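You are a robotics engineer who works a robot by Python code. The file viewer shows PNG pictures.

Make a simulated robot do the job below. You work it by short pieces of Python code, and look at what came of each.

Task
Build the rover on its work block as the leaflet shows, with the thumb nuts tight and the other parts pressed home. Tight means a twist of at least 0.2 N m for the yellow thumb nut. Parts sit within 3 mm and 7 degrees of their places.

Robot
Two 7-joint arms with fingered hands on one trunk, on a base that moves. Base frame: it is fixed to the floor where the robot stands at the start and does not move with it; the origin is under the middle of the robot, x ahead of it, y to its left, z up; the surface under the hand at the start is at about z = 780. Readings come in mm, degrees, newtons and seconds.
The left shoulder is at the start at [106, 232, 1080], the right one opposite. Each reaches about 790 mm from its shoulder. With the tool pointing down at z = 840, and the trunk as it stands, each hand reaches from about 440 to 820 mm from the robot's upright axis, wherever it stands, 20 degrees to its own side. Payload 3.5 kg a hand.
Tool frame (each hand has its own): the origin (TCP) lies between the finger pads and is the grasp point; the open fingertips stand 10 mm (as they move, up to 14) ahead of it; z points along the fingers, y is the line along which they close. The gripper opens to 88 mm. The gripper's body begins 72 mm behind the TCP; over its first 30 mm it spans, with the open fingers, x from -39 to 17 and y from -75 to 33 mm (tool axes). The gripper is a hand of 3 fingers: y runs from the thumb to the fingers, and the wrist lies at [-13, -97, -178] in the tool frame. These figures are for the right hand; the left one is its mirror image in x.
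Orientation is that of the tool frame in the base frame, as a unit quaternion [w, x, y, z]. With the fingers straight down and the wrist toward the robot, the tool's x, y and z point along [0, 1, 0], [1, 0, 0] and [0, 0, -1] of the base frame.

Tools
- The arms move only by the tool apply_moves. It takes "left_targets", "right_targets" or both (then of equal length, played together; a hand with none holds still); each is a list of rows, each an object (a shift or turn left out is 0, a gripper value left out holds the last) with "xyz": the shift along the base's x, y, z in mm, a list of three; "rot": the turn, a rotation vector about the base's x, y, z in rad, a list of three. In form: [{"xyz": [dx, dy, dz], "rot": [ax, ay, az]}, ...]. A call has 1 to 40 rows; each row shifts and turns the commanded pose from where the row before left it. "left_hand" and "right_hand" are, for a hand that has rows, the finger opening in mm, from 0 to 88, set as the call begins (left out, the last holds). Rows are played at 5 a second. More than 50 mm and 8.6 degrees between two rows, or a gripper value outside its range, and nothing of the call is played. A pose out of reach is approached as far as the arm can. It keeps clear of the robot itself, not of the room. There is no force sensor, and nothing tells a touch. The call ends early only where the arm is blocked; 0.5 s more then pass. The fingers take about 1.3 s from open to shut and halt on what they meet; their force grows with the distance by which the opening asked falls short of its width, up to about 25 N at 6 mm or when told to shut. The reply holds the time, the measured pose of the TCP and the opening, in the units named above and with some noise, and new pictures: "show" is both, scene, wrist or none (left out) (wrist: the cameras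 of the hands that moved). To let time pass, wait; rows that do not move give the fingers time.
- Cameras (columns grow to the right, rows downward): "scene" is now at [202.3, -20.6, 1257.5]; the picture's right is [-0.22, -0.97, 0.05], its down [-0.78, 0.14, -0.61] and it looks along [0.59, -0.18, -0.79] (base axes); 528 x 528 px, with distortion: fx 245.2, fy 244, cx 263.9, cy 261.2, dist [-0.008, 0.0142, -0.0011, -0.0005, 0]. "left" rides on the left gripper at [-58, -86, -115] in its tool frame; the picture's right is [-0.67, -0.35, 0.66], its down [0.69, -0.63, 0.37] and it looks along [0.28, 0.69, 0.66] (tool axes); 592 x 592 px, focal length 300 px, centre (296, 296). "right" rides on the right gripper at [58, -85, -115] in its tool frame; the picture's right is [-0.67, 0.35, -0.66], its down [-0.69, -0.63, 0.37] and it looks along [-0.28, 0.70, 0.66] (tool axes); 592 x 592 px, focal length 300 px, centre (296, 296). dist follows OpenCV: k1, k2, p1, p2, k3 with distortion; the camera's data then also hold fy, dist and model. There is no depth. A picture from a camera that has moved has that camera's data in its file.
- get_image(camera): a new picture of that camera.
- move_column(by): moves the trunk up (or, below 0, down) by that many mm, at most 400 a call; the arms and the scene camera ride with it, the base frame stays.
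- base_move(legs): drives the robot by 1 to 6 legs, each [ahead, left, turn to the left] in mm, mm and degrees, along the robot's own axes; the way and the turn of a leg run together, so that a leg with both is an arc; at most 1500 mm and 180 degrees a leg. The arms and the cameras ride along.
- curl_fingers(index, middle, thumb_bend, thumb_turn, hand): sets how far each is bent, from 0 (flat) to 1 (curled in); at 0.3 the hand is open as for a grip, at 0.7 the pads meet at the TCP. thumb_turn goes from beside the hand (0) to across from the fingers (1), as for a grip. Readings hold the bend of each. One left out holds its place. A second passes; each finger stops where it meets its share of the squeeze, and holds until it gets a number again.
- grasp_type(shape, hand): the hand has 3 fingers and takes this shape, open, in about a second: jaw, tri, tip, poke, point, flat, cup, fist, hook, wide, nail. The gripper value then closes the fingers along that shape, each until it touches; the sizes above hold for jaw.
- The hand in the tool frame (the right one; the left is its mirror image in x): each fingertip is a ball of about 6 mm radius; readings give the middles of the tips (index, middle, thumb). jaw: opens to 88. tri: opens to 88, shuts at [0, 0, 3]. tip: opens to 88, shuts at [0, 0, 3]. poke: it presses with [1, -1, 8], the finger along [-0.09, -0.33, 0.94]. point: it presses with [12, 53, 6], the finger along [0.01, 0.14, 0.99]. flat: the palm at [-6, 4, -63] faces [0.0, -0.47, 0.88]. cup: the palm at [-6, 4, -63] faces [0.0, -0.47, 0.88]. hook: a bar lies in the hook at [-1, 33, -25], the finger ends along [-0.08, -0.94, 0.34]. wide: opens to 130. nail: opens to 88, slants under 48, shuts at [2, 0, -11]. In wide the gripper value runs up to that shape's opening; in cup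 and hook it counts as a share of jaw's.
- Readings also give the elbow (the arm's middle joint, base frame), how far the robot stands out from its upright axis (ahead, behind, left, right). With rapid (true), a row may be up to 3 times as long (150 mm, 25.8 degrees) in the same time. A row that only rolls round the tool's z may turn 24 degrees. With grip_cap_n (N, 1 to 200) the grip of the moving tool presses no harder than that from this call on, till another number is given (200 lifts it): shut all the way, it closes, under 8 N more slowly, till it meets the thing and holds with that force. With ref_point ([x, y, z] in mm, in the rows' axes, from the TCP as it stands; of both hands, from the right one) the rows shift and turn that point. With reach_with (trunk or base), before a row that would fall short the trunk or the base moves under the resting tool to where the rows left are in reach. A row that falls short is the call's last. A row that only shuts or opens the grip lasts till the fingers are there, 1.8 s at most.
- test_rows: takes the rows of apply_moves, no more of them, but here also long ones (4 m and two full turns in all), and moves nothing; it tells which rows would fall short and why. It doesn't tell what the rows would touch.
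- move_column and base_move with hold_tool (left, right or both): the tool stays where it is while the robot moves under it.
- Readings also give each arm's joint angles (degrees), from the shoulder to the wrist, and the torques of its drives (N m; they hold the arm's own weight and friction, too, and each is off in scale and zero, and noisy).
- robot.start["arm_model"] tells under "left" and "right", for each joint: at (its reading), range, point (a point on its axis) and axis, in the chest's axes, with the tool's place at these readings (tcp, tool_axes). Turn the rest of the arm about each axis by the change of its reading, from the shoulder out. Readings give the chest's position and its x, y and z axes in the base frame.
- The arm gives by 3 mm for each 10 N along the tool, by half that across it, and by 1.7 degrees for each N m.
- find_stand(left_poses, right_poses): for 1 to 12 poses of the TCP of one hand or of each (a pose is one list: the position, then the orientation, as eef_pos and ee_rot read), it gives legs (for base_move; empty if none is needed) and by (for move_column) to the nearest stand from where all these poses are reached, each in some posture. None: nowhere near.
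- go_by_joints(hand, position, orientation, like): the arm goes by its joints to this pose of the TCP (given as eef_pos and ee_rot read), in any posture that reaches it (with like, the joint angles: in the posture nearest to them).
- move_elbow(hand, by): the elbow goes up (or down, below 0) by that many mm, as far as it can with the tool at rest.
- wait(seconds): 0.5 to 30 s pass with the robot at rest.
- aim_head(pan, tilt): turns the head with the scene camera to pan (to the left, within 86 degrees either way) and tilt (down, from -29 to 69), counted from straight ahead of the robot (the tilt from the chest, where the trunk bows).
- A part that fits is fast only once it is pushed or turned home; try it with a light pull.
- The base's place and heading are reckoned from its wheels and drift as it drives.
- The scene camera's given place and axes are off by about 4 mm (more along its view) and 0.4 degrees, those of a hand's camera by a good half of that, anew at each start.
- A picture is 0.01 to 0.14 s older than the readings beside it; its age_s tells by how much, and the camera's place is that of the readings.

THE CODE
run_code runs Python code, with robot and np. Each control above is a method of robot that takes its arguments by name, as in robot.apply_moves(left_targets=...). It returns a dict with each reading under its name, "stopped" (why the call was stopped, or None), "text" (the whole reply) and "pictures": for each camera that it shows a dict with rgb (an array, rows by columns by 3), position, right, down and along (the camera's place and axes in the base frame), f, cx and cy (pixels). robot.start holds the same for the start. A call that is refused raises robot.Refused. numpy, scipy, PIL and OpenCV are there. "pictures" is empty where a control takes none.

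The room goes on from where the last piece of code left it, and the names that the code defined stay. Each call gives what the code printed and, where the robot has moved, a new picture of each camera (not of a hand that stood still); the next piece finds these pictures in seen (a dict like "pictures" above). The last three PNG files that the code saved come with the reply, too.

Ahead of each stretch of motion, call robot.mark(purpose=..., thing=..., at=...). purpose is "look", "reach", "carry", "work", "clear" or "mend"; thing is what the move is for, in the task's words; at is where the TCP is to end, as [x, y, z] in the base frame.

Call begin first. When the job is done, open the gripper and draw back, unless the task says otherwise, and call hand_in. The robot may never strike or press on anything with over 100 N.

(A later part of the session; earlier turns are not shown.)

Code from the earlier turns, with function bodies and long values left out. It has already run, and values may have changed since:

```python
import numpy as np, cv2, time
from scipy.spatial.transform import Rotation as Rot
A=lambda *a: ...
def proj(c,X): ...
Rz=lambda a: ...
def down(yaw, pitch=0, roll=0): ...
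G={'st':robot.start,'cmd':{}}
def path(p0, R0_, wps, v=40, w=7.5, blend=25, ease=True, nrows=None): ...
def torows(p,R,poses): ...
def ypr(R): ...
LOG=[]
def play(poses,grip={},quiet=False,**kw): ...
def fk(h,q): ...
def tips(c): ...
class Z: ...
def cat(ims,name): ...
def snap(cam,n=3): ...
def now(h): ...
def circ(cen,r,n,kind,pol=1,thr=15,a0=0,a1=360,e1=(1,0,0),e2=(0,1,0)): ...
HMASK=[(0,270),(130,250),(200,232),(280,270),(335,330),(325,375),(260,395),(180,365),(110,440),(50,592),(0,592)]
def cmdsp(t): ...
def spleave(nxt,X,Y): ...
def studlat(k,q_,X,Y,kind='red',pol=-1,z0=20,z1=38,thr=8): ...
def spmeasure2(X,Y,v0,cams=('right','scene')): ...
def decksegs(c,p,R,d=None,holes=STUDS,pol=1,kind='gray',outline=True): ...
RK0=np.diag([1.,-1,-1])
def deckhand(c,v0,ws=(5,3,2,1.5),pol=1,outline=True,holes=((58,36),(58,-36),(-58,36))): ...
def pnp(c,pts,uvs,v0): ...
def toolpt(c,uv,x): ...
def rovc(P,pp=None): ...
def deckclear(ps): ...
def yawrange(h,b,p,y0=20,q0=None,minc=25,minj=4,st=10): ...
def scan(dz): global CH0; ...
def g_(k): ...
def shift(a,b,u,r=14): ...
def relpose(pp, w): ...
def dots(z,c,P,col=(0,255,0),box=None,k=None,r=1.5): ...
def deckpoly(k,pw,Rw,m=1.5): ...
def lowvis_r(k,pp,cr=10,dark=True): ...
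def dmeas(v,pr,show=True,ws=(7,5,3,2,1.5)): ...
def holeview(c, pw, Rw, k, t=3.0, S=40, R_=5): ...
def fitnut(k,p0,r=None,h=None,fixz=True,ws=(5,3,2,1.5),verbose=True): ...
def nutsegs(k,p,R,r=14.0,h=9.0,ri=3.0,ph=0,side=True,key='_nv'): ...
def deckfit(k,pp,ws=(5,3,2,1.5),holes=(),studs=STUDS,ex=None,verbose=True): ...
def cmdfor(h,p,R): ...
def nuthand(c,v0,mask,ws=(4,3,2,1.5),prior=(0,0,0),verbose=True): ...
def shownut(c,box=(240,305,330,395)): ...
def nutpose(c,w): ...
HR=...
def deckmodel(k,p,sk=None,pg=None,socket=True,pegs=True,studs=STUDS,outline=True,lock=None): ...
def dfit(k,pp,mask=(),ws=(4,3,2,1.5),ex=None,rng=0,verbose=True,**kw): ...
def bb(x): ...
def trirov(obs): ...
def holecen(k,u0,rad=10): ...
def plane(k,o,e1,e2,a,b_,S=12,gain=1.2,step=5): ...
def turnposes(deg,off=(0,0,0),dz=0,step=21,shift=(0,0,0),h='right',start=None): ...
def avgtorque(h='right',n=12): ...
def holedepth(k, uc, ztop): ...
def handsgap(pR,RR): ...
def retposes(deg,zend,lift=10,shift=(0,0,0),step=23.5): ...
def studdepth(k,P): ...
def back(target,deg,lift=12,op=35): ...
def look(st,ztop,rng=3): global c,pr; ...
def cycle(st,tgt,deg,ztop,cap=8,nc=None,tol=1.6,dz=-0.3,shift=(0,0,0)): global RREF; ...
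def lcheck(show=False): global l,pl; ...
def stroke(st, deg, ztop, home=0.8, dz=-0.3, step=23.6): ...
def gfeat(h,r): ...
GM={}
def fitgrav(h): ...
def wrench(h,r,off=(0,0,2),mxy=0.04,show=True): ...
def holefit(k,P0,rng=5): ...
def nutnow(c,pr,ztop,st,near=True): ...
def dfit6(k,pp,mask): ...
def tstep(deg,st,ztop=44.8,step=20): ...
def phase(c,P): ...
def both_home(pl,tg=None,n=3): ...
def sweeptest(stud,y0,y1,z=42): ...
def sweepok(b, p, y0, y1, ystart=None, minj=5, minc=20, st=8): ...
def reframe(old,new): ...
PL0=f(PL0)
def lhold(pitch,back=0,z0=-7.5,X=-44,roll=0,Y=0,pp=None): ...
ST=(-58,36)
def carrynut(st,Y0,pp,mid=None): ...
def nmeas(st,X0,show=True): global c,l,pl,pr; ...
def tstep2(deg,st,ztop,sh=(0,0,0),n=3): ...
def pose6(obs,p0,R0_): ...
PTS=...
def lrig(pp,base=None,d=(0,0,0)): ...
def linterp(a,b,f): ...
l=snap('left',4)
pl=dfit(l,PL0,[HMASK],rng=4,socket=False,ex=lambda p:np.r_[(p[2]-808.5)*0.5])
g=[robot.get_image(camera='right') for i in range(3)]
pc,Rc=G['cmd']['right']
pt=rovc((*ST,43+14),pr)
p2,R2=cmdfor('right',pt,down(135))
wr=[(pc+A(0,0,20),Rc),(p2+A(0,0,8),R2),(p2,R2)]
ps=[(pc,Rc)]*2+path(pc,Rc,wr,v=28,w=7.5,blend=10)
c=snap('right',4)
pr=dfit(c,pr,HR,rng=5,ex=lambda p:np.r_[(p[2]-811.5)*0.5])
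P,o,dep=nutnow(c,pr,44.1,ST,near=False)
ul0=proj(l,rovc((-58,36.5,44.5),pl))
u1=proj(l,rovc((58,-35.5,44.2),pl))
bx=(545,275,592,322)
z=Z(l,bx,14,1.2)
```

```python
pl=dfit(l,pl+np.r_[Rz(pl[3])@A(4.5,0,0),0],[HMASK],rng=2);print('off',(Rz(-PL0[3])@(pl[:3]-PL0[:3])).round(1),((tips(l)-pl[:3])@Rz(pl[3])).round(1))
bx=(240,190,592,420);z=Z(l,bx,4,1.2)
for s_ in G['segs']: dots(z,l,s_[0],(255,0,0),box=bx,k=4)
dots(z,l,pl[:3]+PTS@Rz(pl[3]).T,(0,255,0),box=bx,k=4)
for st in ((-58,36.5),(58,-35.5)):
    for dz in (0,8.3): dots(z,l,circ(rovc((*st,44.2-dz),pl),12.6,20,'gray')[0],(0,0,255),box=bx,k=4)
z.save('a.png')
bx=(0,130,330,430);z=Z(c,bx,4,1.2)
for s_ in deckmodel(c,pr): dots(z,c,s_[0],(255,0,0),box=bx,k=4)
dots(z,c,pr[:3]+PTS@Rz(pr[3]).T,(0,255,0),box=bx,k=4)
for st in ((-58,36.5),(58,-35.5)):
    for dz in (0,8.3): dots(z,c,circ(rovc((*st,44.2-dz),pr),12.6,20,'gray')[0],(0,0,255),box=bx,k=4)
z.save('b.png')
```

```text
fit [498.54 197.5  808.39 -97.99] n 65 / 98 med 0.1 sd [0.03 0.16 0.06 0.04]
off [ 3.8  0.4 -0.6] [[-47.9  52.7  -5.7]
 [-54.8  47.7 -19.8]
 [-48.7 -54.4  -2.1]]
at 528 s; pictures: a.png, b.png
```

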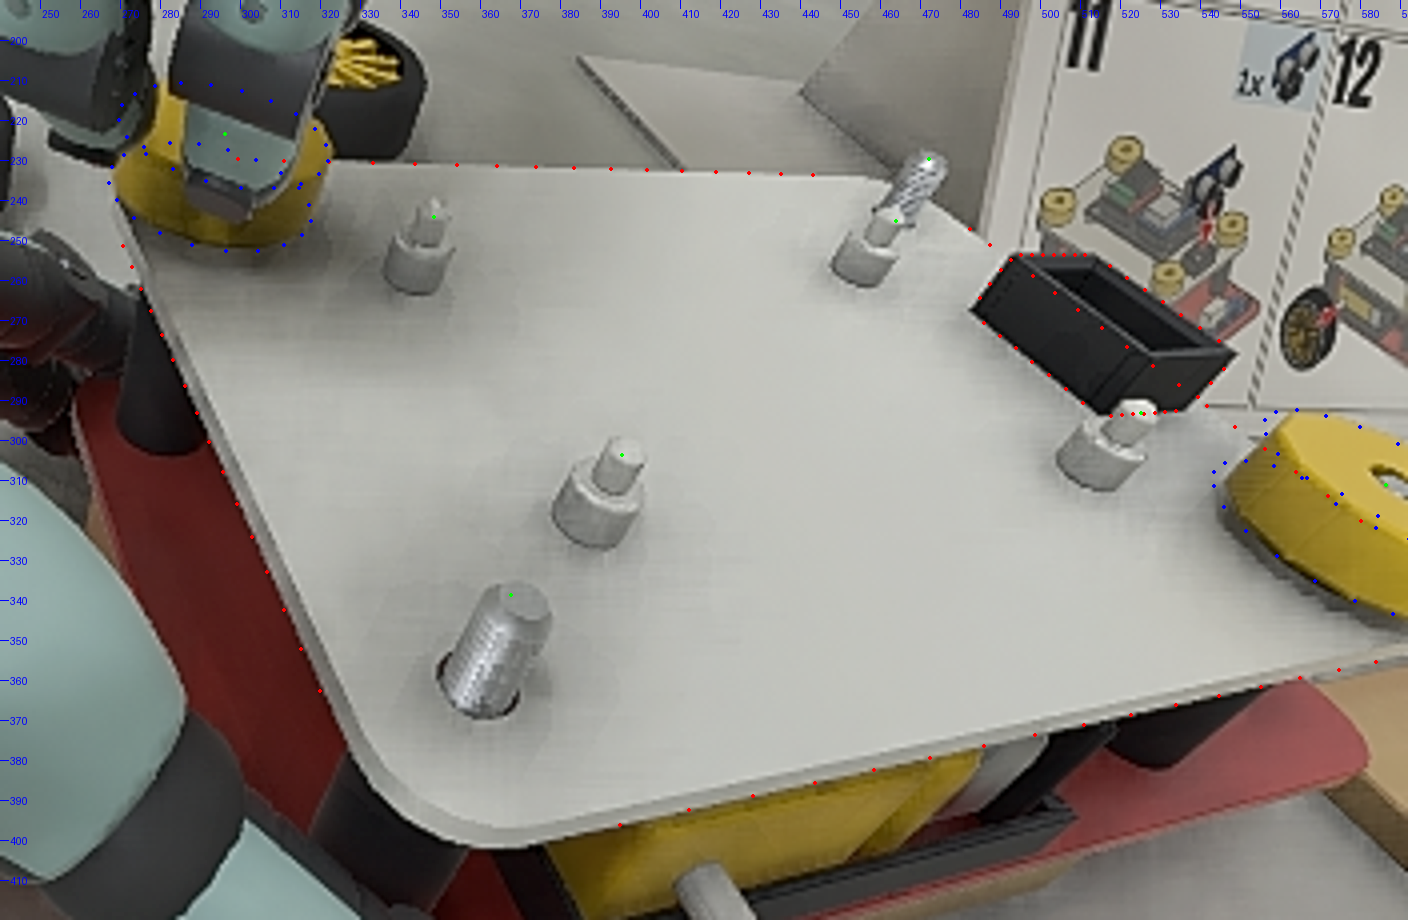

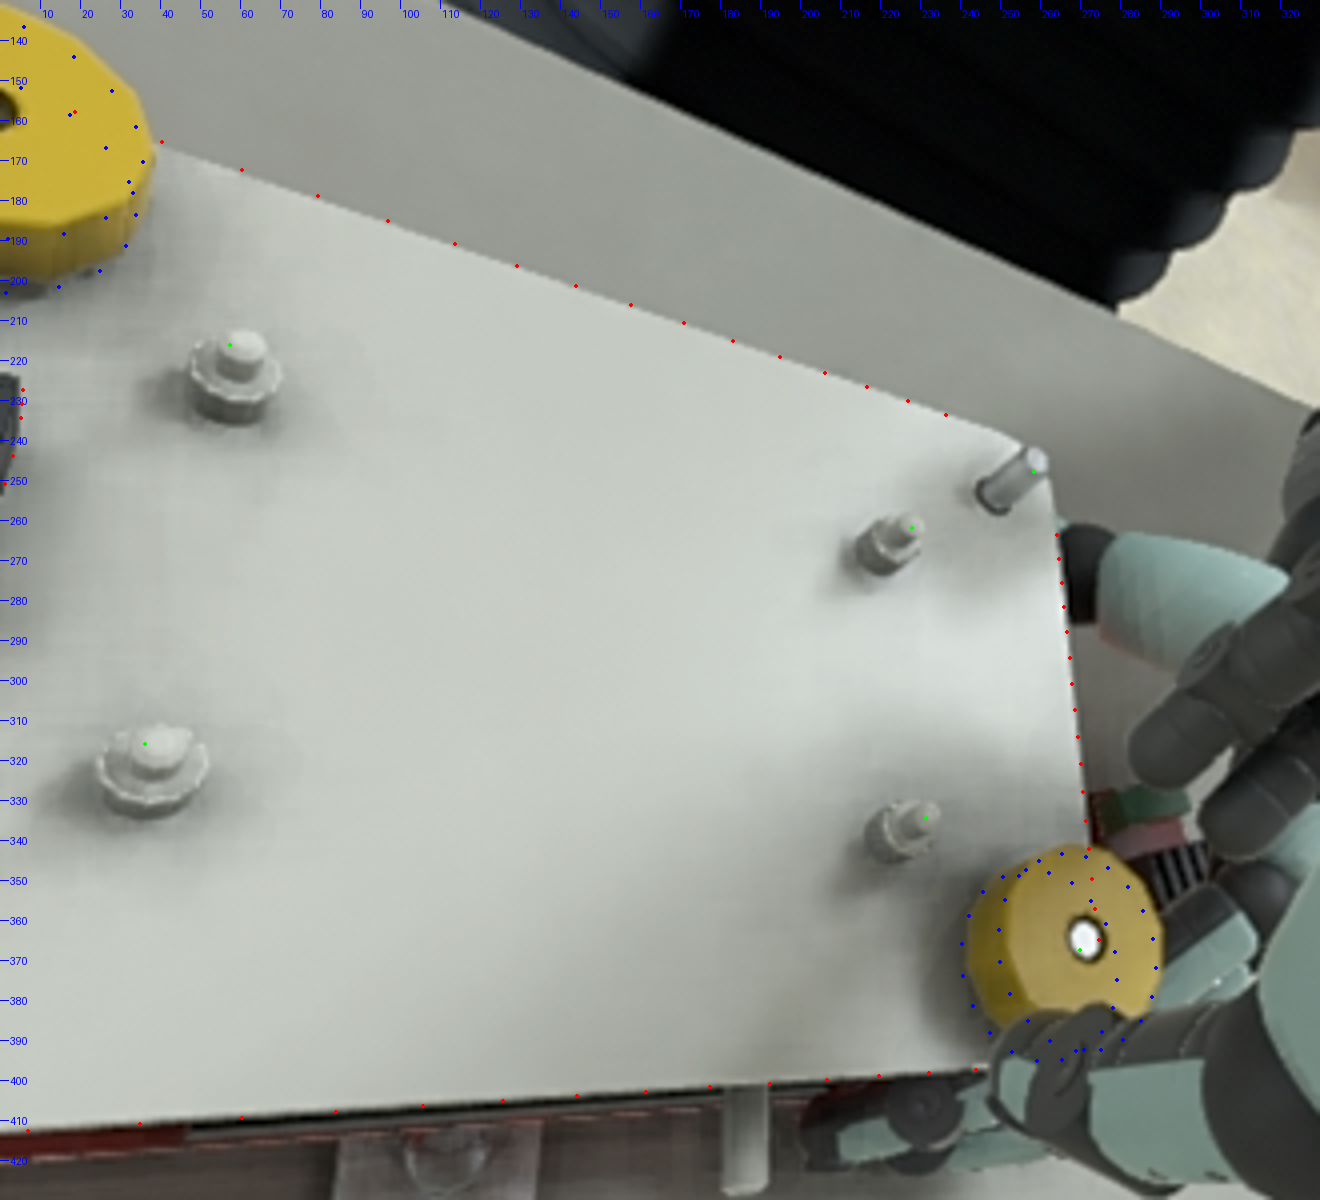

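```python
pc,Rc=G['cmd']['right'];d=Rc@A(-1.3,0,0)
r=play({'right':[(pc+d*0.6+A(0,0,-4),Rc),(pc+d+A(0,0,-10.5),Rc),(pc+d+A(0,0,-15.5),Rc)]});wrench('right',r)
o,dep=look(ST,44.2);print(((tips(c)-pr[:3])@Rz(pr[3])-A(*ST,0)).round(1))
l=snap('left',4);Z(l,(240,170,360,290),7,1.3).save('a.png')
```

```text
t=528.7 right p=[537.4 249.6 853.5] ypr=[134.9   0.3   0.1] err=[-0.1  1.8  0.2] rerr=[-0.1  0.2 -0.1] w=32.7 q=[78, 12, -61, 29, 143, -121, -78] stop=None
528.7 F tool [-0.2 -0.7  0. ] twist 0.044 +- 0.036 res [-0.   0.3 -0.2  1.4 -0.4  0.1  0.1]
  pr [495.9 197.1 811.  -97.3] nut in tool [-1.9  0.5 -1.6] depth (np.float64(0.16), 234) tq [0.31, 0.07, 0.01]
[[ -9.  -22.8  39.8]
 [-22.2 -14.4  39.3]
 [ 15.3  17.   39. ]]
at 529 s; pictures: scene, right, a.png
```

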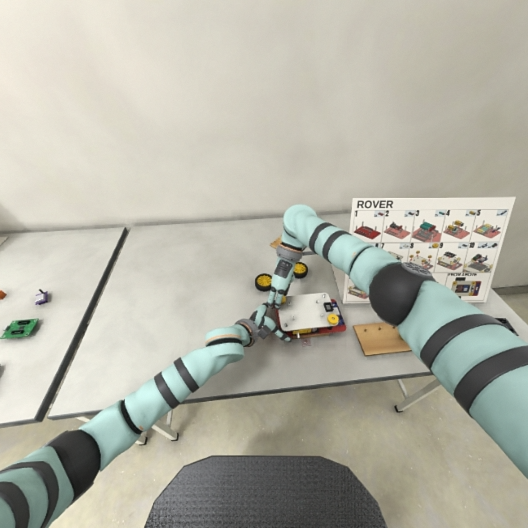

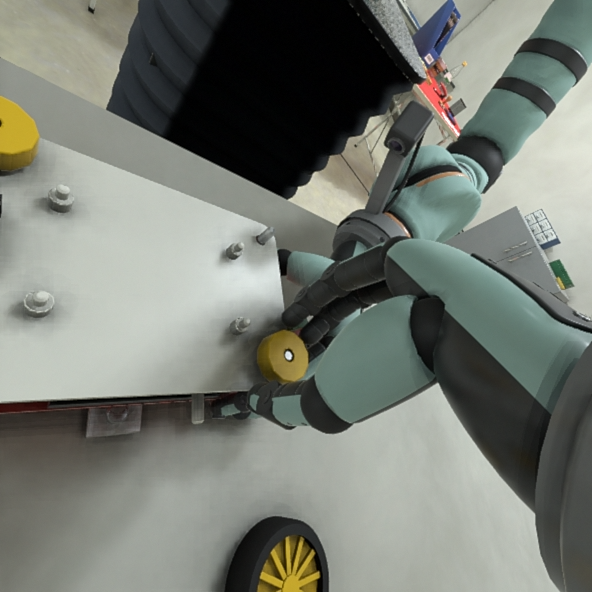

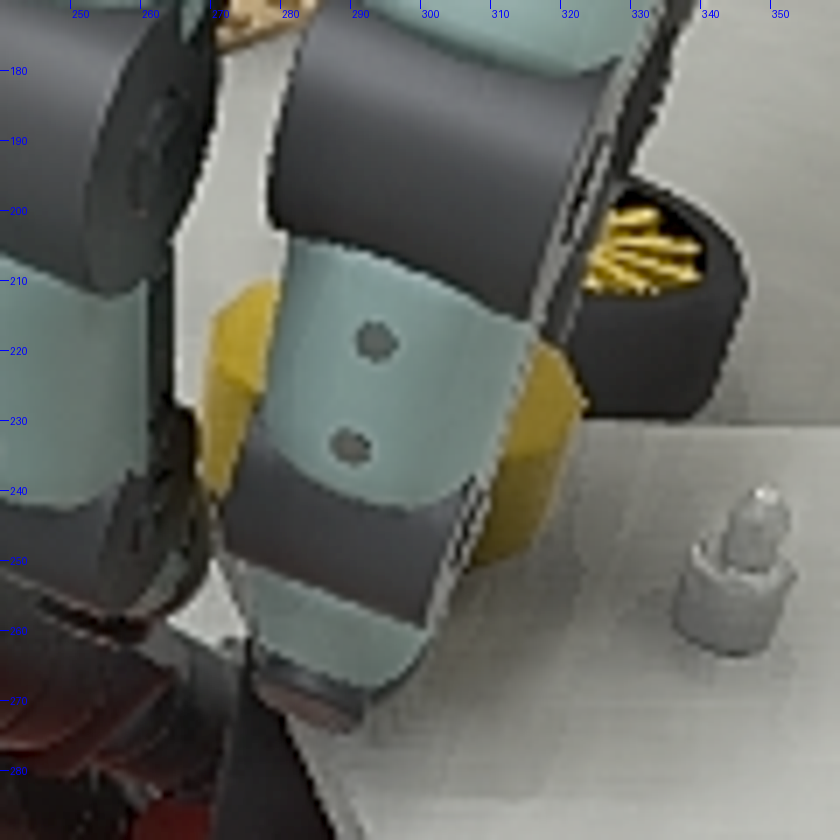

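```python
robot.mark(purpose='work',thing='thumb nut',at=list(now('right')[0]))
RREF=play({'right':[G['cmd']['right']]},{'right':11},grip_cap_n=19,quiet=True);wrench('right',RREF)
o,dep=look(ST,44.2);P,_,_=nutnow(c,pr,44.2,ST);print('phase0',phase(c,P),RREF['right_fingertips'])
def tstep3(deg,st,ztop=44.2,off=(-1.9,0.2,0),sh=(0,0,0),n=None):
    pc,Rc=G['cmd']['right'];n=n or int(np.ceil(deg/8.4))
    r=play({'right':turnposes(-deg,off=off,step=deg/n+1e-6,shift=Rc@A(sh))});x=wrench('right',r);o,dep=look(st,ztop,rng=4);P,_,_=nutnow(c,pr,ztop,st)
    try: ph=phase(c,P)
    except Exception as e: ph=None
    print('  phase',ph,r['right_fingertips']);return x
x=tstep3(25,ST);lcheck()
```

```text
530.0 F tool [-2.9 -0.   0.4] twist 0.02 +- 0.036 res [-0.1  1.3 -0.9 -0.1  0.9  0.2 -0.3]
  pr [497.4 196.4 811.4 -96.9] nut in tool [-3.4  0.1 -2.1] depth (np.float64(-0.11), 245) tq [0.78, 0.51, -0.11]
phase0 (12.0, np.float64(0.13), np.float64(0.21)) [[5.2, 10.2, 3.5], [-9.6, 12.2, 3.7], [2.4, -12.4, 1.6]]
t=531.1 right p=[536.8 249.6 854.2] ypr=[109.8   0.2   0. ] err=[-0.2  1.2  0.9] rerr=[-0.   0.1 -0.3] w=11.8 q=[71, 24, -62, 53, 136, -97, -61] stop=None
531.1 F tool [-4.  -0.1  0.2] twist 0.058 +- 0.038 res [-1.4  1.2  0.1  0.5  0.4  0.3 -0.2]
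  pr [500.3 198.2 811.3 -96.6] nut in tool [-6.7  0.9 -1.2] depth (np.float64(-0.05), 103) tq [0.52, 0.75, -0.11]
  phase (6.0, np.float64(0.19), np.float64(0.2)) [[4.2, 8.4, 1.8], [-9.9, 12.7, 3.6], [2.6, -11.3, 2.0]]
  pl [501.8 200.1 809.9 -97.1] off [0.7 3.1 0.9] left tips [[-46.0, 53.6, -4.7], [-54.2, 47.2, -18.9], [-47.5, -55.1, -2.9]] err [1.  4.6 3.7]
at 531 s; pictures: scene, right
```

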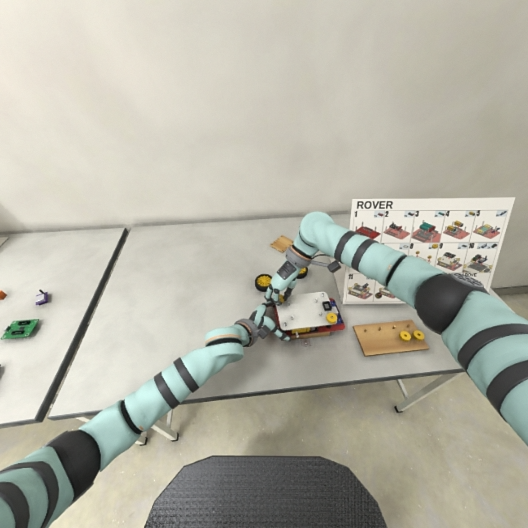

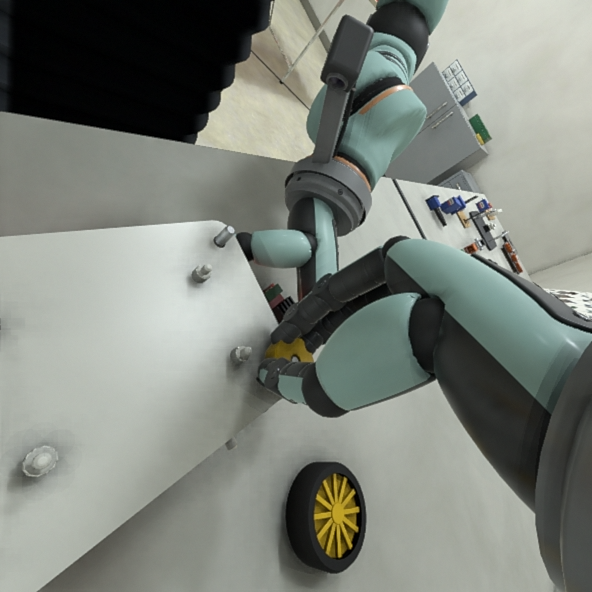

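```python
z2=Z(c,(235,300,345,410),8,1.2)
z=Z(l,(240,170,360,290),7,1.3)
cat([z.im,z2.im],'a.png')
print(((tips(c)-pr[:3])@Rz(pr[3])-A(*ST,0)).round(1), G['st']['right_bend'], RREF['right_bend'],RREF['right_gripper_width'])
for r in LOG:
    if 'right_fingertips' in r and 423<r['t']<438 or 485<r['t']<505: print(r['t'],r['right_gripper_width'],r['right_bend'],ypr(Rot.from_quat(np.roll(r['right_ee_rot'],-1)).as_matrix()).round(0),r['right_eef_pos'])
```

```text
[[ -2.9 -13.2  41.2]
 [-13.1  -2.5  39.4]
 [ 14.   -3.   40.9]] [0.7, 0.64, 0.64, 1.0] [0.67, 0.66, 0.64, 1.0] 13.5
423.3 34.2 [0.54, 0.55, 0.55, 1.0] [-82.  -0.   0.] [441.5, 138.9, 855.9]
424.4 21.4 [0.61, 0.62, 0.61, 1.0] [-82.  -0.  -0.] [441.8, 139.2, 855.9]
425.3 20.3 [0.62, 0.62, 0.61, 1.0] [-128.    0.    0.] [440.3, 138.7, 855.1]
426.2 18.8 [0.62, 0.62, 0.61, 1.0] [-174.    0.    0.] [440.5, 137.5, 854.7]
427.1 18.8 [0.61, 0.62, 0.61, 1.0] [140.  -0.   0.] [440.8, 137.0, 854.5]
427.9 18.9 [0.62, 0.62, 0.61, 1.0] [94.  0.  0.] [440.6, 137.2, 853.8]
430.9 35.0 [0.54, 0.55, 0.54, 1.0] [-82.  -0.  -0.] [441.1, 138.1, 853.9]
432.0 23.8 [0.62, 0.62, 0.59, 1.0] [-82.  -0.  -0.] [441.5, 137.5, 853.2]
432.9 19.4 [0.63, 0.63, 0.61, 1.0] [-128.   -0.    0.] [441.2, 137.0, 853.1]
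433.7 19.1 [0.63, 0.63, 0.61, 1.0] [-173.    0.    0.] [440.4, 136.8, 853.3]
434.6 18.3 [0.61, 0.63, 0.62, 1.0] [141.  -0.  -0.] [440.3, 136.6, 853.5]
435.5 16.9 [0.61, 0.64, 0.62, 1.0] [119.  -0.  -0.] [439.8, 136.5, 854.9]
436.2 16.9 [0.6, 0.64, 0.62, 1.0] [109.   0.  -0.] [439.7, 136.4, 854.9]
437.2 17.1 [0.58, 0.69, 0.63, 0.99] [114.   0.   0.] [448.0, 139.3, 853.4]
485.8 34.9 [0.54, 0.55, 0.55, 1.0] [135.   0.  -0.] [541.2, 245.4, 855.0]
486.9 21.1 [0.62, 0.63, 0.61, 1.0] [135.  -0.  -0.] [541.9, 245.1, 855.1]
489.2 17.3 [0.63, 0.65, 0.63, 1.0] [-77.  -1.  -0.] [539.7, 245.6, 854.8]
492.3 34.8 [0.55, 0.54, 0.54, 1.0] [135.  -0.   0.] [541.5, 246.4, 854.1]
493.4 20.7 [0.64, 0.64, 0.61, 1.0] [135.  -0.   0.] [541.7, 246.1, 854.0]
494.7 18.5 [0.64, 0.62, 0.61, 1.0] [41.  0.  0.] [541.6, 247.3, 854.5]
495.9 18.0 [0.63, 0.62, 0.62, 1.0] [-28.   0.   0.] [542.1, 247.5, 855.0]
496.8 17.8 [0.63, 0.63, 0.62, 1.0] [-76.  -0.  -0.] [543.5, 245.3, 855.2]
499.9 35.7 [0.55, 0.55, 0.52, 1.0] [135.   0.  -0.] [542.9, 247.7, 856.1]
501.2 18.9 [0.61, 0.66, 0.6, 1.0] [135.  -0.   0.] [543.4, 247.2, 856.0]
502.1 16.5 [0.65, 0.65, 0.6, 1.0] [100.  -0.   0.] [541.1, 248.0, 853.8]
503.4 16.9 [0.63, 0.67, 0.6, 1.0] [71.  0. -0.] [544.0, 246.2, 855.5]
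504.5 10.2 [0.65, 0.71, 0.76, 1.0] [47. -0. -0.] [545.2, 243.9, 857.3]
at 531 s; pictures: a.png
```

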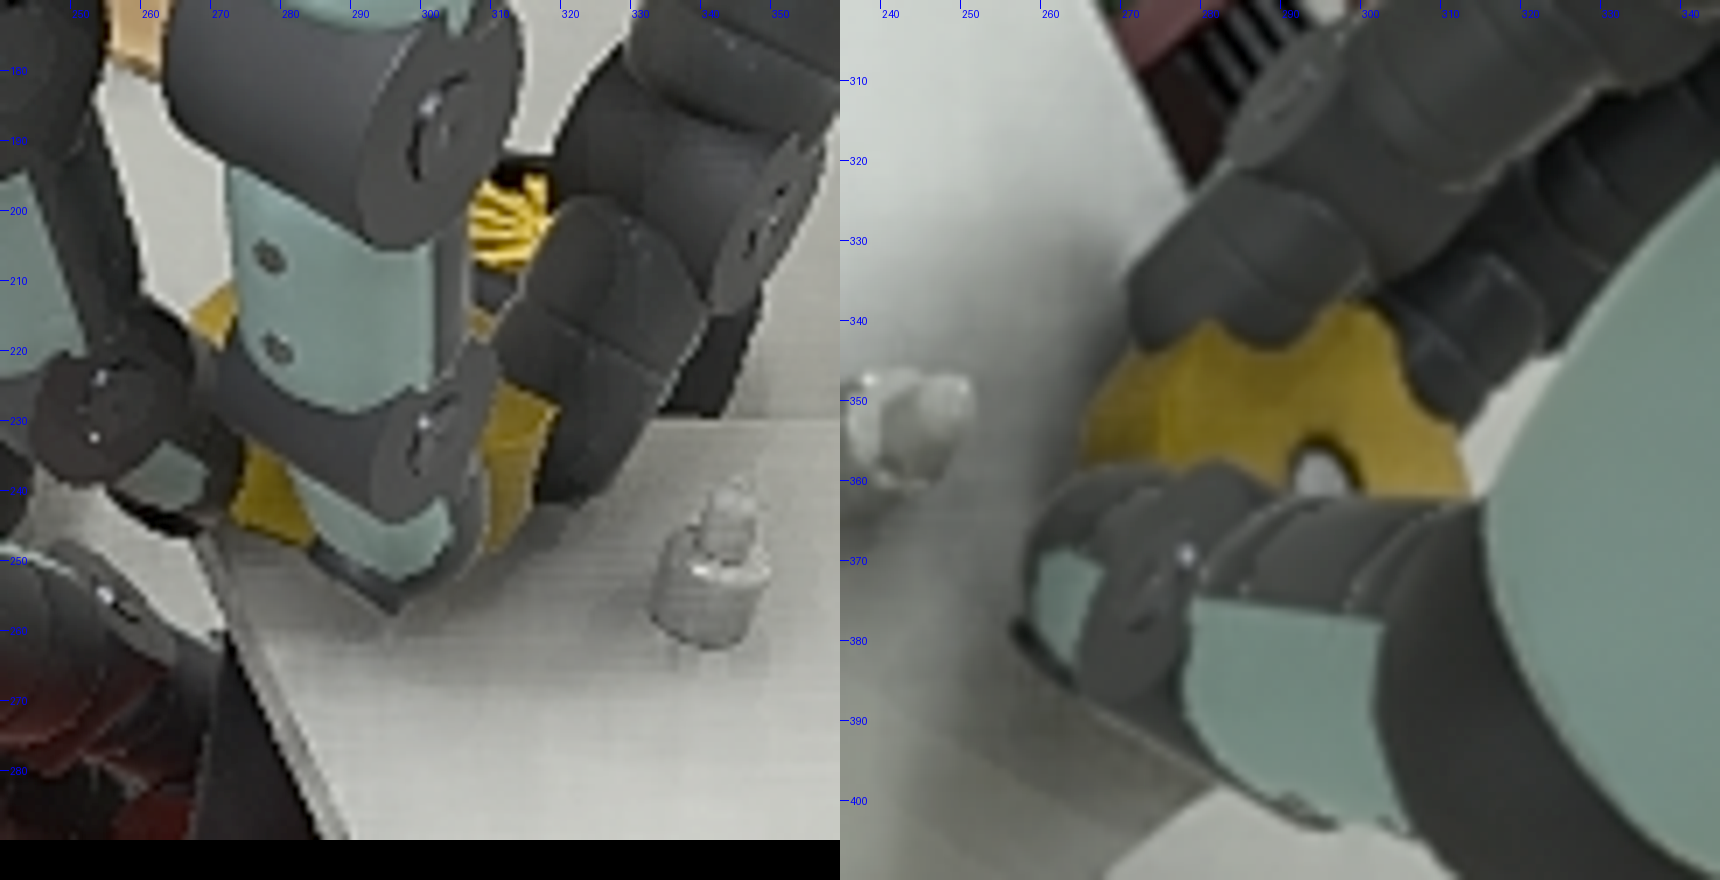

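```python
r=play({'right':[G['cmd']['right']]},{'right':33},grip_cap_n=19);wrench('right',r)
o,dep=look(ST,44.2);P,_,_=nutnow(c,pr,44.2,ST);print(phase(c,P));lcheck()
Z(c,(235,300,345,410),8,1.2).save('a.png')
```

```text
t=532.6 right p=[537.5 249.3 853.5] ypr=[110.1   0.1  -0. ] err=[0.5 0.8 0.1] rerr=[-0.1  0.   0.1] w=34.0 q=[71, 24, -62, 53, 136, -97, -62] stop=None
532.6 F tool [ 0.2 -0.1  0. ] twist -0.001 +- 0.038 res [-0.6  0.6 -0.   0.2  0.2  0.2 -0.1]
  pr [500.4 197.8 810.9 -96.6] nut in tool [-6.   1.3 -1.6] depth (np.float64(0.16), 151) tq [0.52, 0.11, -0.02]
(10.0, np.float64(0.1), np.float64(0.2))
  pl [501.9 200.  809.8 -97.2] off [0.7 3.2 0.8] left tips [[-46.6, 54.0, -4.4], [-54.4, 46.7, -18.9], [-47.4, -55.5, -2.9]] err [0.7 4.6 3.7]
at 533 s; pictures: scene, right, a.png
```

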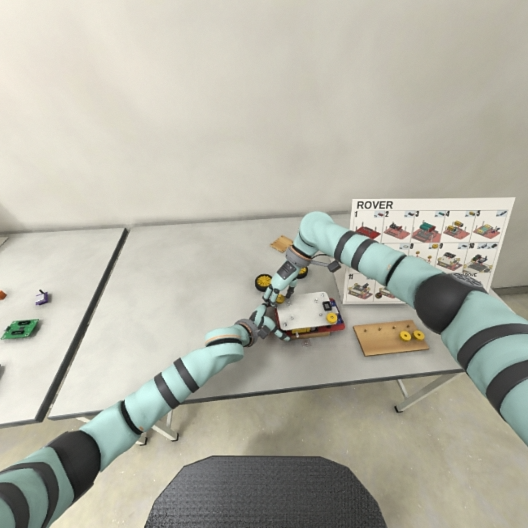

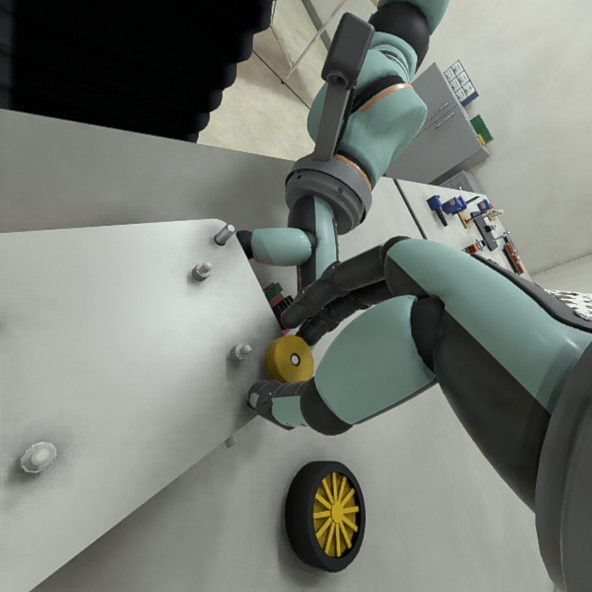

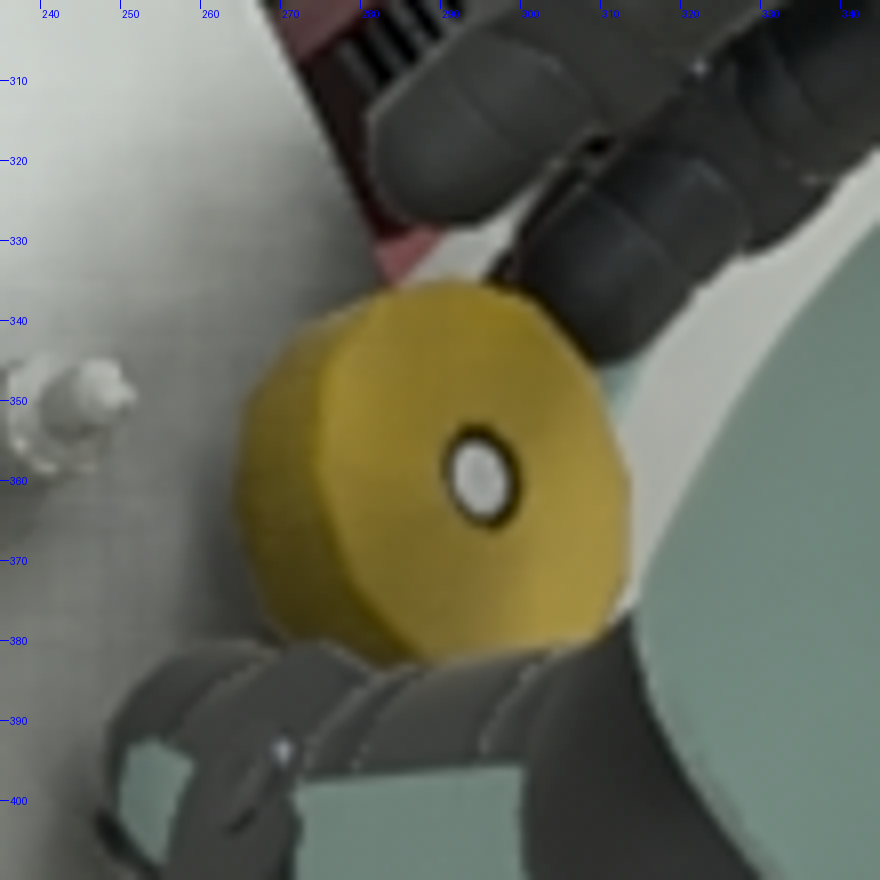

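```python
pc,Rc=G['cmd']['right'];d=Rc@A(-5.4,1.5,0.3)
r=play({'right':[(pc+d*0.5,Rc),(pc+d,Rc)]});wrench('right',r)
o,dep=look(ST,44.2);P,_,_=nutnow(c,pr,44.2,ST);print(phase(c,P))
```

```text
t=533.2 right p=[542.1 254.6 851.8] ypr=[110.1   0.1   0. ] err=[ 0.5  2.9 -1.3] rerr=[-0.1  0.   0. ] w=33.8 q=[71, 23, -62, 51, 136, -97, -62] stop=None
533.2 F tool [-0.6  0.   0.7] twist 0.014 +- 0.038 res [-0.1  0.8 -0.2  1.5 -0.4  0.2  0.1]
  pr [500.9 198.9 809.2 -96.7] nut in tool [-0.7 -1.4 -1.6] depth (np.float64(0.16), 139) tq [0.42, 0.21, -0.03]
(9.0, np.float64(0.07), np.float64(0.2))
at 533 s; pictures: scene, right
```

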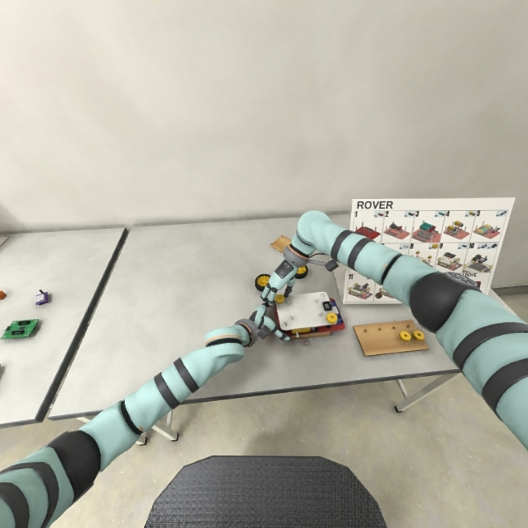

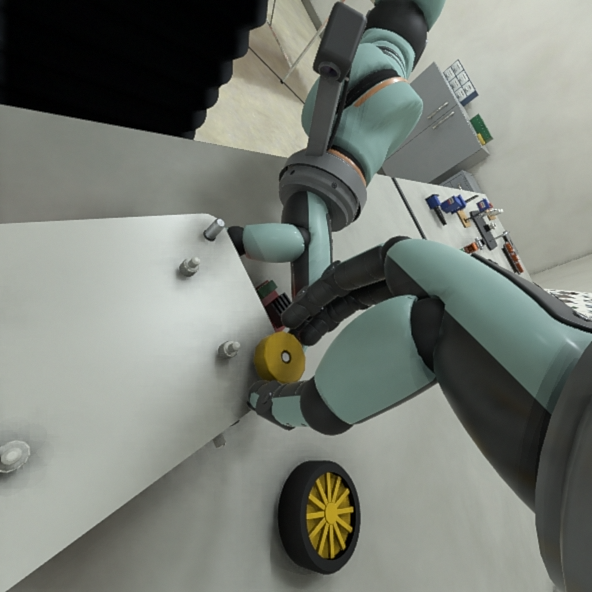

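```python
pc,Rc=G['cmd']['right'];d=Rc@A(0,-0.7,0)
RREF=play({'right':[(pc+d,Rc)]*6},{'right':15},grip_cap_n=18);wrench('right',RREF)
o,dep=look(ST,44.2);P,_,_=nutnow(c,pr,44.2,ST);print('phase0',phase(c,P),RREF['right_fingertips'],RREF['right_bend'])
Z(c,(235,300,345,410),8,1.2).save('a.png')
```

```text
t=535.7 right p=[541.5 252.4 852.8] ypr=[110.    0.1   0.1] err=[-0.3  1.3 -0.3] rerr=[-0.1  0.2 -0. ] w=17.0 q=[71, 23, -62, 51, 136, -97, -62] stop=None
535.7 F tool [ 0.3  1.9 -0.1] twist -0.019 +- 0.038 res [-0.6  1.1 -0.3 -0.5  0.9  0.3 -0.3]
  pr [500.3 197.9 810.1 -96.6] nut in tool [-1.1 -0.2 -1.5] depth (np.float64(0.22), 122) tq [0.94, 0.26, -0.02]
phase0 (9.0, np.float64(0.11), np.float64(0.21)) [[4.3, 13.1, 2.5], [-9.3, 13.0, 2.6], [0.2, -15.1, 1.6]] [0.64, 0.64, 0.62, 1.0]
at 536 s; pictures: scene, right, a.png
```

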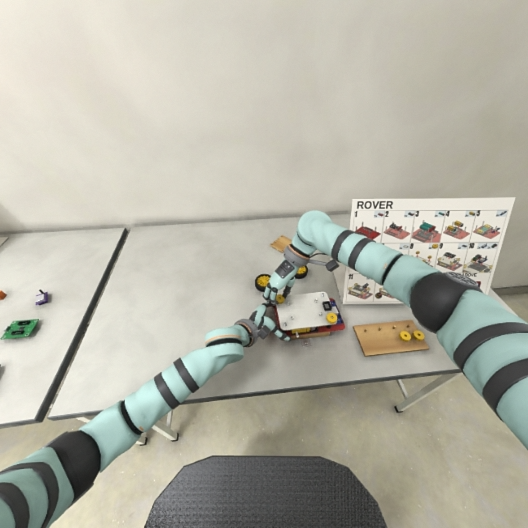

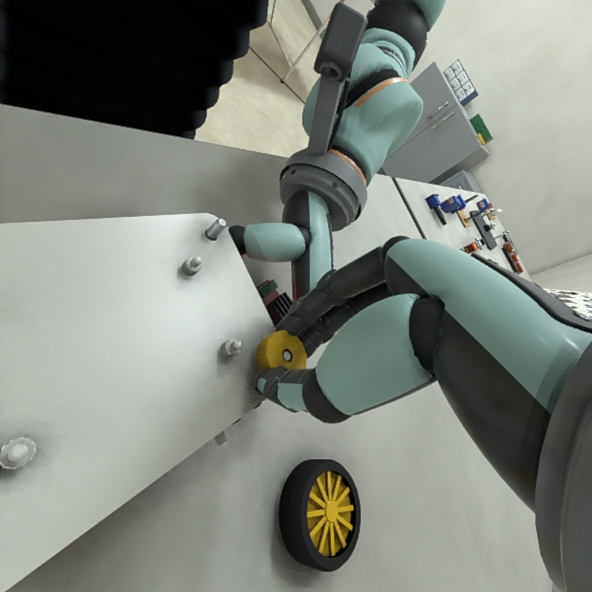

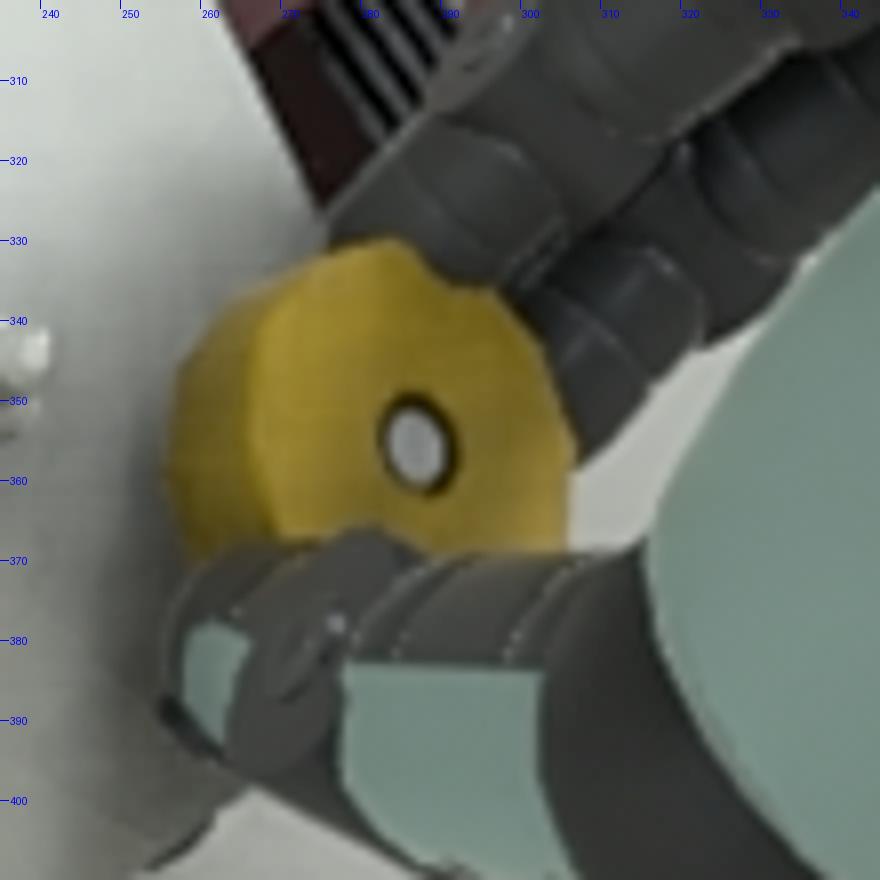

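```python
x=tstep3(24,ST,off=(-1,0,0));lcheck()
```

```text
t=536.8 right p=[542.6 254.6 855.1] ypr=[86.3  0.2  0. ] err=[0.9 3.1 2.1] rerr=[-0.   0.1  0.2] w=15.9 q=[67, 32, -62, 68, 122, -76, -43] stop=None
536.8 F tool [ 2.5  2.3 -2.1] twist 0.033 +- 0.039 res [-1.7  2.9 -0.8 -1.2  2.4  1.1 -0.9]
  pr [501.  199.1 811.9 -96.5] nut in tool [-1.  -0.7 -1. ] depth (np.float64(0.05), 116) tq [1.42, 0.5, 0.1]
  phase (2.0, np.float64(0.13), np.float64(0.22)) [[4.5, 11.5, 3.0], [-9.3, 13.0, 2.6], [-3.8, -15.6, 2.2]]
  pl [501.9 200.  809.8 -97.1] off [0.8 3.2 0.8] left tips [[-47.2, 53.3, -5.4], [-54.3, 46.8, -18.8], [-47.4, -55.5, -2.9]] err [0.7 4.4 3.7]
at 537 s; pictures: scene, right
```

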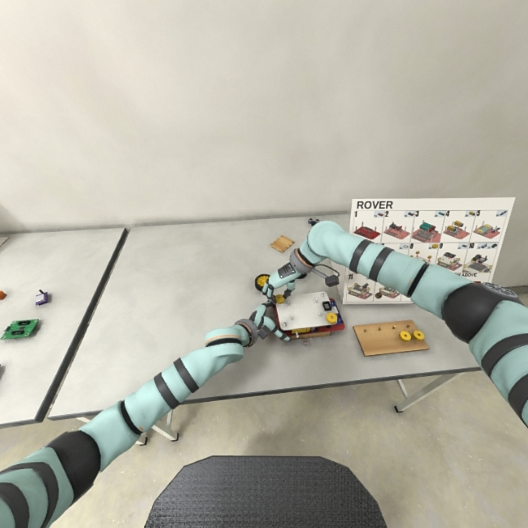

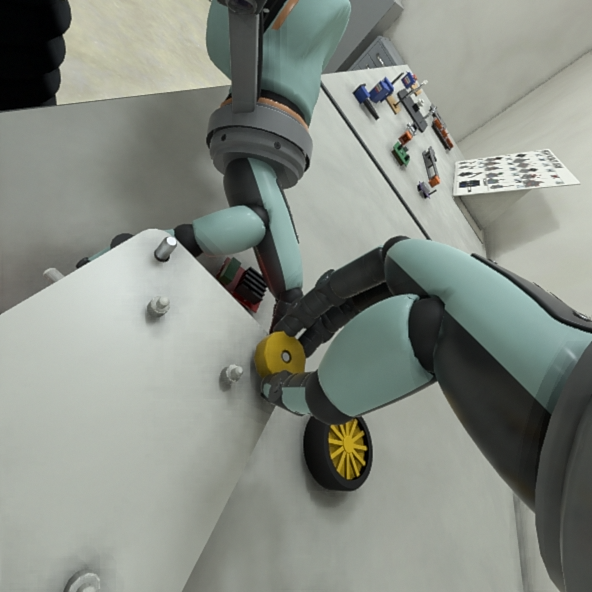

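```python
def w6(r,mxy=0.5,h='right',off=(0,0,2)):
    W,sd=GM[h];f=gfeat(h,r);e=A(r[h+'_joint torques'])-A([f[j]@W[j] for j in range(7)])
    q=A(r[h+'_joint angles']);p,R,pts,axs=fk(h,q);pc=p+R@A(off)
    J=np.c_[np.cross(axs,pc-pts)/1000,axs]@np.kron(np.eye(2),R)
    Aa=np.vstack([J/sd[:,None],np.diag([0,0,0,1/mxy,1/mxy,0])]);x=np.linalg.lstsq(Aa,np.r_[e/sd,np.zeros(6)],rcond=None)[0];cov=np.linalg.inv(Aa.T@Aa)
    print(r['t'],'w',r['right_gripper_width'],'e',e.round(2),'F',x[:3].round(1),'M',x[3:].round(2),'sd',np.sqrt(np.diag(cov))[3:].round(2),'res',np.abs((e-J@x)/sd).max().round(1));return J
for r in LOG:
    if 'right_joint torques' in r and (423<r['t']<440 or 484<r['t']<507 or r['t']>527): J=w6(r)
print(J.round(3))
```

```text
423.3 w 34.2 e [-0.27  0.13  0.27 -0.31 -0.11 -0.1   0.01] F [ 1.2 -0.5 -0.2] M [-0.07 -0.11  0.05] sd [0.27 0.15 0.09] res 1.1
424.4 w 21.4 e [-0.03  0.48 -0.36  0.18  0.4  -0.01 -0.04] F [-1.2  1.7 -1.6] M [-0.03 -0.12  0.05] sd [0.27 0.15 0.09] res 0.3
425.3 w 20.3 e [-1.33  0.44  0.04  0.8   0.28 -0.17 -0.01] F [-0.4  3.6 -2.7] M [ 0.35  0.04 -0.1 ] sd [0.29 0.12 0.07] res 2.5
426.2 w 18.8 e [-1.19  0.39  0.39  0.03  0.1  -0.23  0.03] F [ 0.9 -0.1 -2.1] M [-0.09  0.04 -0.05] sd [0.26 0.19 0.09] res 3.1
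427.1 w 18.8 e [-0.36  0.49  0.67 -1.08 -0.19  0.25 -0.05] F [-2.5 -2.1  0.4] M [-0.24  0.09 -0.  ] sd [0.18 0.24 0.13] res 1.8
427.9 w 18.9 e [ 1.19  0.62  0.91 -1.61 -0.28  0.57 -0.06] F [-3.9  1.   1.3] M [-0.31 -0.06  0.12] sd [0.19 0.27 0.18] res 0.5
430.9 w 35.0 e [-0.36  0.24 -0.1   0.09 -0.12  0.11  0.03] F [-0.2  0.9  1. ] M [ 0.34  0.13 -0.06] sd [0.27 0.15 0.09] res 0.3
432.0 w 23.8 e [-1.06  0.17 -0.37 -0.13  0.34 -0.13 -0.04] F [-0.3  0.5 -0.7] M [-0.37 -0.21  0.1 ] sd [0.27 0.15 0.09] res 1.5
432.9 w 19.4 e [-0.53  0.48  0.29  0.17  0.06 -0.06  0.05] F [ 0.2  1.2 -1.9] M [ 0.21 -0.01  0.03] sd [0.29 0.12 0.07] res 1.7
433.7 w 19.1 e [-1.2   0.86 -0.32 -0.74  0.01 -0.24  0.18] F [ 1.7 -1.7 -0.2] M [-0.48  0.09  0.11] sd [0.26 0.18 0.09] res 1.8
434.6 w 18.3 e [-1.53  1.05 -0.12 -0.6  -0.13 -0.12  0.21] F [ 1.  -1.8 -0.6] M [0.01 0.06 0.19] sd [0.18 0.24 0.13] res 2.6
435.5 w 16.9 e [-0.34  1.49  0.34 -1.29 -0.21  0.35  0.19] F [-1.  -2.2 -0.2] M [-0.05 -0.17  0.43] sd [0.19 0.23 0.13] res 1.3
436.2 w 16.9 e [ 0.41  1.24  0.47 -1.47 -0.08  0.41  0.26] F [-2.4 -1.4 -0.2] M [-0.03  0.06  0.38] sd [0.2  0.23 0.14] res 0.2
437.2 w 17.1 e [ 0.79  0.93  0.49 -1.79 -0.62  0.61  0.09] F [-3.4 -0.1  1.9] M [ 0.37 -0.32  0.5 ] sd [0.19 0.23 0.14] res 0.4
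439.1 w 42.4 e [-1.13 -0.33  0.02 -0.38  0.14 -0.08 -0.05] F [-2.1 -0.4  0.7] M [-0.3   0.53 -0.37] sd [0.18 0.24 0.14] res 1.8
485.8 w 34.9 e [ 0.18 -0.09 -0.25 -0.01 -0.13  0.12  0.05] F [-1.  -0.2  1. ] M [0.12 0.1  0.04] sd [0.35 0.34 0.16] res 0.8
486.9 w 21.1 e [-0.84 -0.81  0.2   0.94  0.72  0.21  0.05] F [ 2.3  4.6 -1.1] M [ 0.12 -0.42  0.22] sd [0.35 0.34 0.16] res 1.6
489.2 w 17.3 e [ 0.46  1.73  0.38 -0.6  -0.38 -0.57 -0.04] F [-0.4  2.5 -0.8] M [-0.03 -0.28  0.13] sd [0.12 0.31 0.19] res 0.9
492.3 w 34.8 e [ 0.42 -0.08 -0.22  0.31 -0.08  0.09  0.02] F [-0.8  0.4  0.2] M [0.23 0.06 0.01] sd [0.35 0.34 0.16] res 1.1
493.4 w 20.7 e [ 0.14 -0.66  0.49  1.11  0.93  0.49  0.02] F [ 1.   4.  -1.8] M [ 0.07 -0.49  0.29] sd [0.35 0.34 0.16] res 1.8
494.7 w 18.5 e [ 2.78  0.21  1.57 -0.15 -0.56  0.61 -0.  ] F [-1.3  3.1 -1.2] M [-0.32 -0.27  0.2 ] sd [0.24 0.18 0.12] res 1.5
495.9 w 18.0 e [ 0.92  0.45  0.46  0.15 -0.14 -0.55  0.02] F [-1.3 -1.5 -3.4] M [ 0.01 -0.36  0.33] sd [0.15 0.24 0.13] res 0.4
496.8 w 17.8 e [ 2.57 -0.21  0.37  0.66  0.05  0.28  0.12] F [ 4.2 -0.4 -1.5] M [ 0.25 -0.19  0.11] sd [0.12 0.31 0.19] res 1.6
499.9 w 35.7 e [ 0.45  0.2  -0.27  0.32 -0.09  0.09  0.03] F [-0.4  0.3  0.1] M [0.25 0.01 0.05] sd [0.35 0.34 0.16] res 1.4
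501.2 w 18.9 e [-0.47 -0.13  0.04  0.53  0.43 -0.07 -0.  ] F [ 2.5  2.8 -1.3] M [ 0.03 -0.3   0.08] sd [0.35 0.34 0.16] res 1.1
502.1 w 16.5 e [ 1.7  -0.67  1.07  0.74  0.61  0.92  0.05] F [-0.8  2.2 -1.5] M [-0.2  -0.4   0.35] sd [0.15 0.34 0.19] res 1.0
503.4 w 16.9 e [-2.1  -2.18 -1.03  3.29  2.28 -0.48  0.42] F [12.7 -3.3 -4.6] M [-0.67  0.22 -0.13] sd [0.18 0.27 0.16] res 0.4
504.5 w 10.2 e [-3.42 -5.65 -3.11  6.28  3.61  0.4   0.3 ] F [15.9 -8.  -2.7] M [-0.6   0.98 -0.9 ] sd [0.23 0.19 0.13] res 0.7
506.5 w 10.5 e [ 0.34 -0.58 -0.28 -0.01  0.    0.02 -0.  ] F [0.  1.7 1. ] M [ 0.2   0.   -0.02] sd [0.24 0.19 0.13] res 0.8
527.8 w 32.7 e [ 0.41 -0.2   0.02 -0.08 -0.13  0.06 -0.04] F [-1.7 -1.   0.5] M [ 0.    0.15 -0.08] sd [0.32 0.33 0.16] res 0.3
528.7 w 32.7 e [ 0.14  0.44 -0.01  0.18 -0.12  0.05  0.03] F [ 0.2  0.1 -0.4] M [ 0.22 -0.08  0.08] sd [0.34 0.34 0.16] res 0.9
530.0 w 13.5 e [ 0.54 -0.42  0.33  0.37  0.35  0.49 -0.09] F [-1.9  0.2  0.5] M [-0.03 -0.19  0.11] sd [0.34 0.34 0.16] res 0.9
531.1 w 11.8 e [ 0.4   0.19  0.8  -0.01  0.01  0.62 -0.09] F [-1.9 -0.1  0. ] M [-0.04 -0.39  0.26] sd [0.18 0.35 0.18] res 0.7
532.6 w 34.0 e [-0.4   0.27 -0.05  0.03  0.01 -0.02 -0.  ] F [ 1.2 -0.1 -0. ] M [-0.02 -0.18  0.09] sd [0.18 0.35 0.18] res 0.3
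533.2 w 33.8 e [-0.18  0.2  -0.1   0.28 -0.09  0.08 -0.01] F [1.4 0.7 0.1] M [ 0.21 -0.37  0.2 ] sd [0.18 0.36 0.19] res 0.8
535.7 w 17.0 e [-0.44 -0.69  0.01  0.44  0.43  0.13 -0.  ] F [1.2 1.4 0.1] M [-0.19 -0.16  0.06] sd [0.18 0.36 0.19] res 0.2
536.8 w 15.9 e [-0.56 -0.6   0.25  1.03  0.98  0.26  0.12] F [ 4.1  0.  -1.4] M [-0.7  -0.22  0.15] sd [0.15 0.31 0.18] res 0.6
[[-0.3   0.09 -0.45  0.15 -0.94 -0.3 ]
 [-0.15 -0.58 -0.03  0.53 -0.17  0.83]
 [-0.21  0.07 -0.33 -0.77 -0.51  0.39]
 [ 0.17  0.28 -0.13 -0.3  -0.24 -0.92]
 [ 0.09  0.15 -0.09 -0.81  0.58  0.11]
 [-0.1   0.12 -0.06 -0.63 -0.17  0.75]
 [ 0.03  0.01 -0.01  0.    0.6   0.8 ]]
at 537 s; pictures: none, as the robot has not moved
```

```python
print(RK0)
c0=snap('right',8);l0=snap('left',8);pr0=pr.copy();P0,_,_=nutnow(c0,pr,44.2,ST)
x=tstep3(15,ST,off=(-1,0,0));w6(G['st'])
c1=snap('right',8);l1=snap('left',8);P1,_,_=nutnow(c1,pr,44.2,ST)
ims=[]
for k_,P_ in ((c0,P0),(c1,P1)):
    ims.append(Z(k_,(245,315,325,395),8,1.3).im)
for k_ in (l0,l1): ims.append(Z(k_,(255,190,335,270),8,1.3).im)
cat(ims[:2],'a.png');cat(ims[2:],'b.png')
```

```text
[[ 1.  0.  0.]
 [ 0. -1.  0.]
 [ 0.  0. -1.]]
t=537.7 right p=[542.6 252.  853.6] ypr=[71.4  0.3 -0. ] err=[0.8 0.3 0.6] rerr=[0.1 0.  0.4] w=15.8 q=[66, 36, -66, 77, 112, -62, -28] stop=None
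537.7 F tool [ 5.2  0.1 -2.2] twist 0.078 +- 0.041 res [-2.   1.5 -0.  -1.8  2.2  0.7 -0.8]
  pr [500.2 196.9 810.8 -96.7] nut in tool [-0.6 -0.4 -1.3] depth (np.float64(0.11), 108) tq [1.39, 0.26, 0.21]
  phase (17.0, np.float64(0.13), np.float64(0.24)) [[5.7, 13.2, 2.5], [-9.3, 13.0, 2.6], [-4.8, -15.3, 2.1]]
537.7 w 15.8 e [-1.51 -0.94 -0.23  1.24  1.06 -0.04  0.23] F [ 4.5 -1.5 -1.4] M [-0.55  0.26 -0.08] sd [0.18 0.27 0.16] res 1.0
at 538 s; pictures: scene, right, a.png, b.png
```

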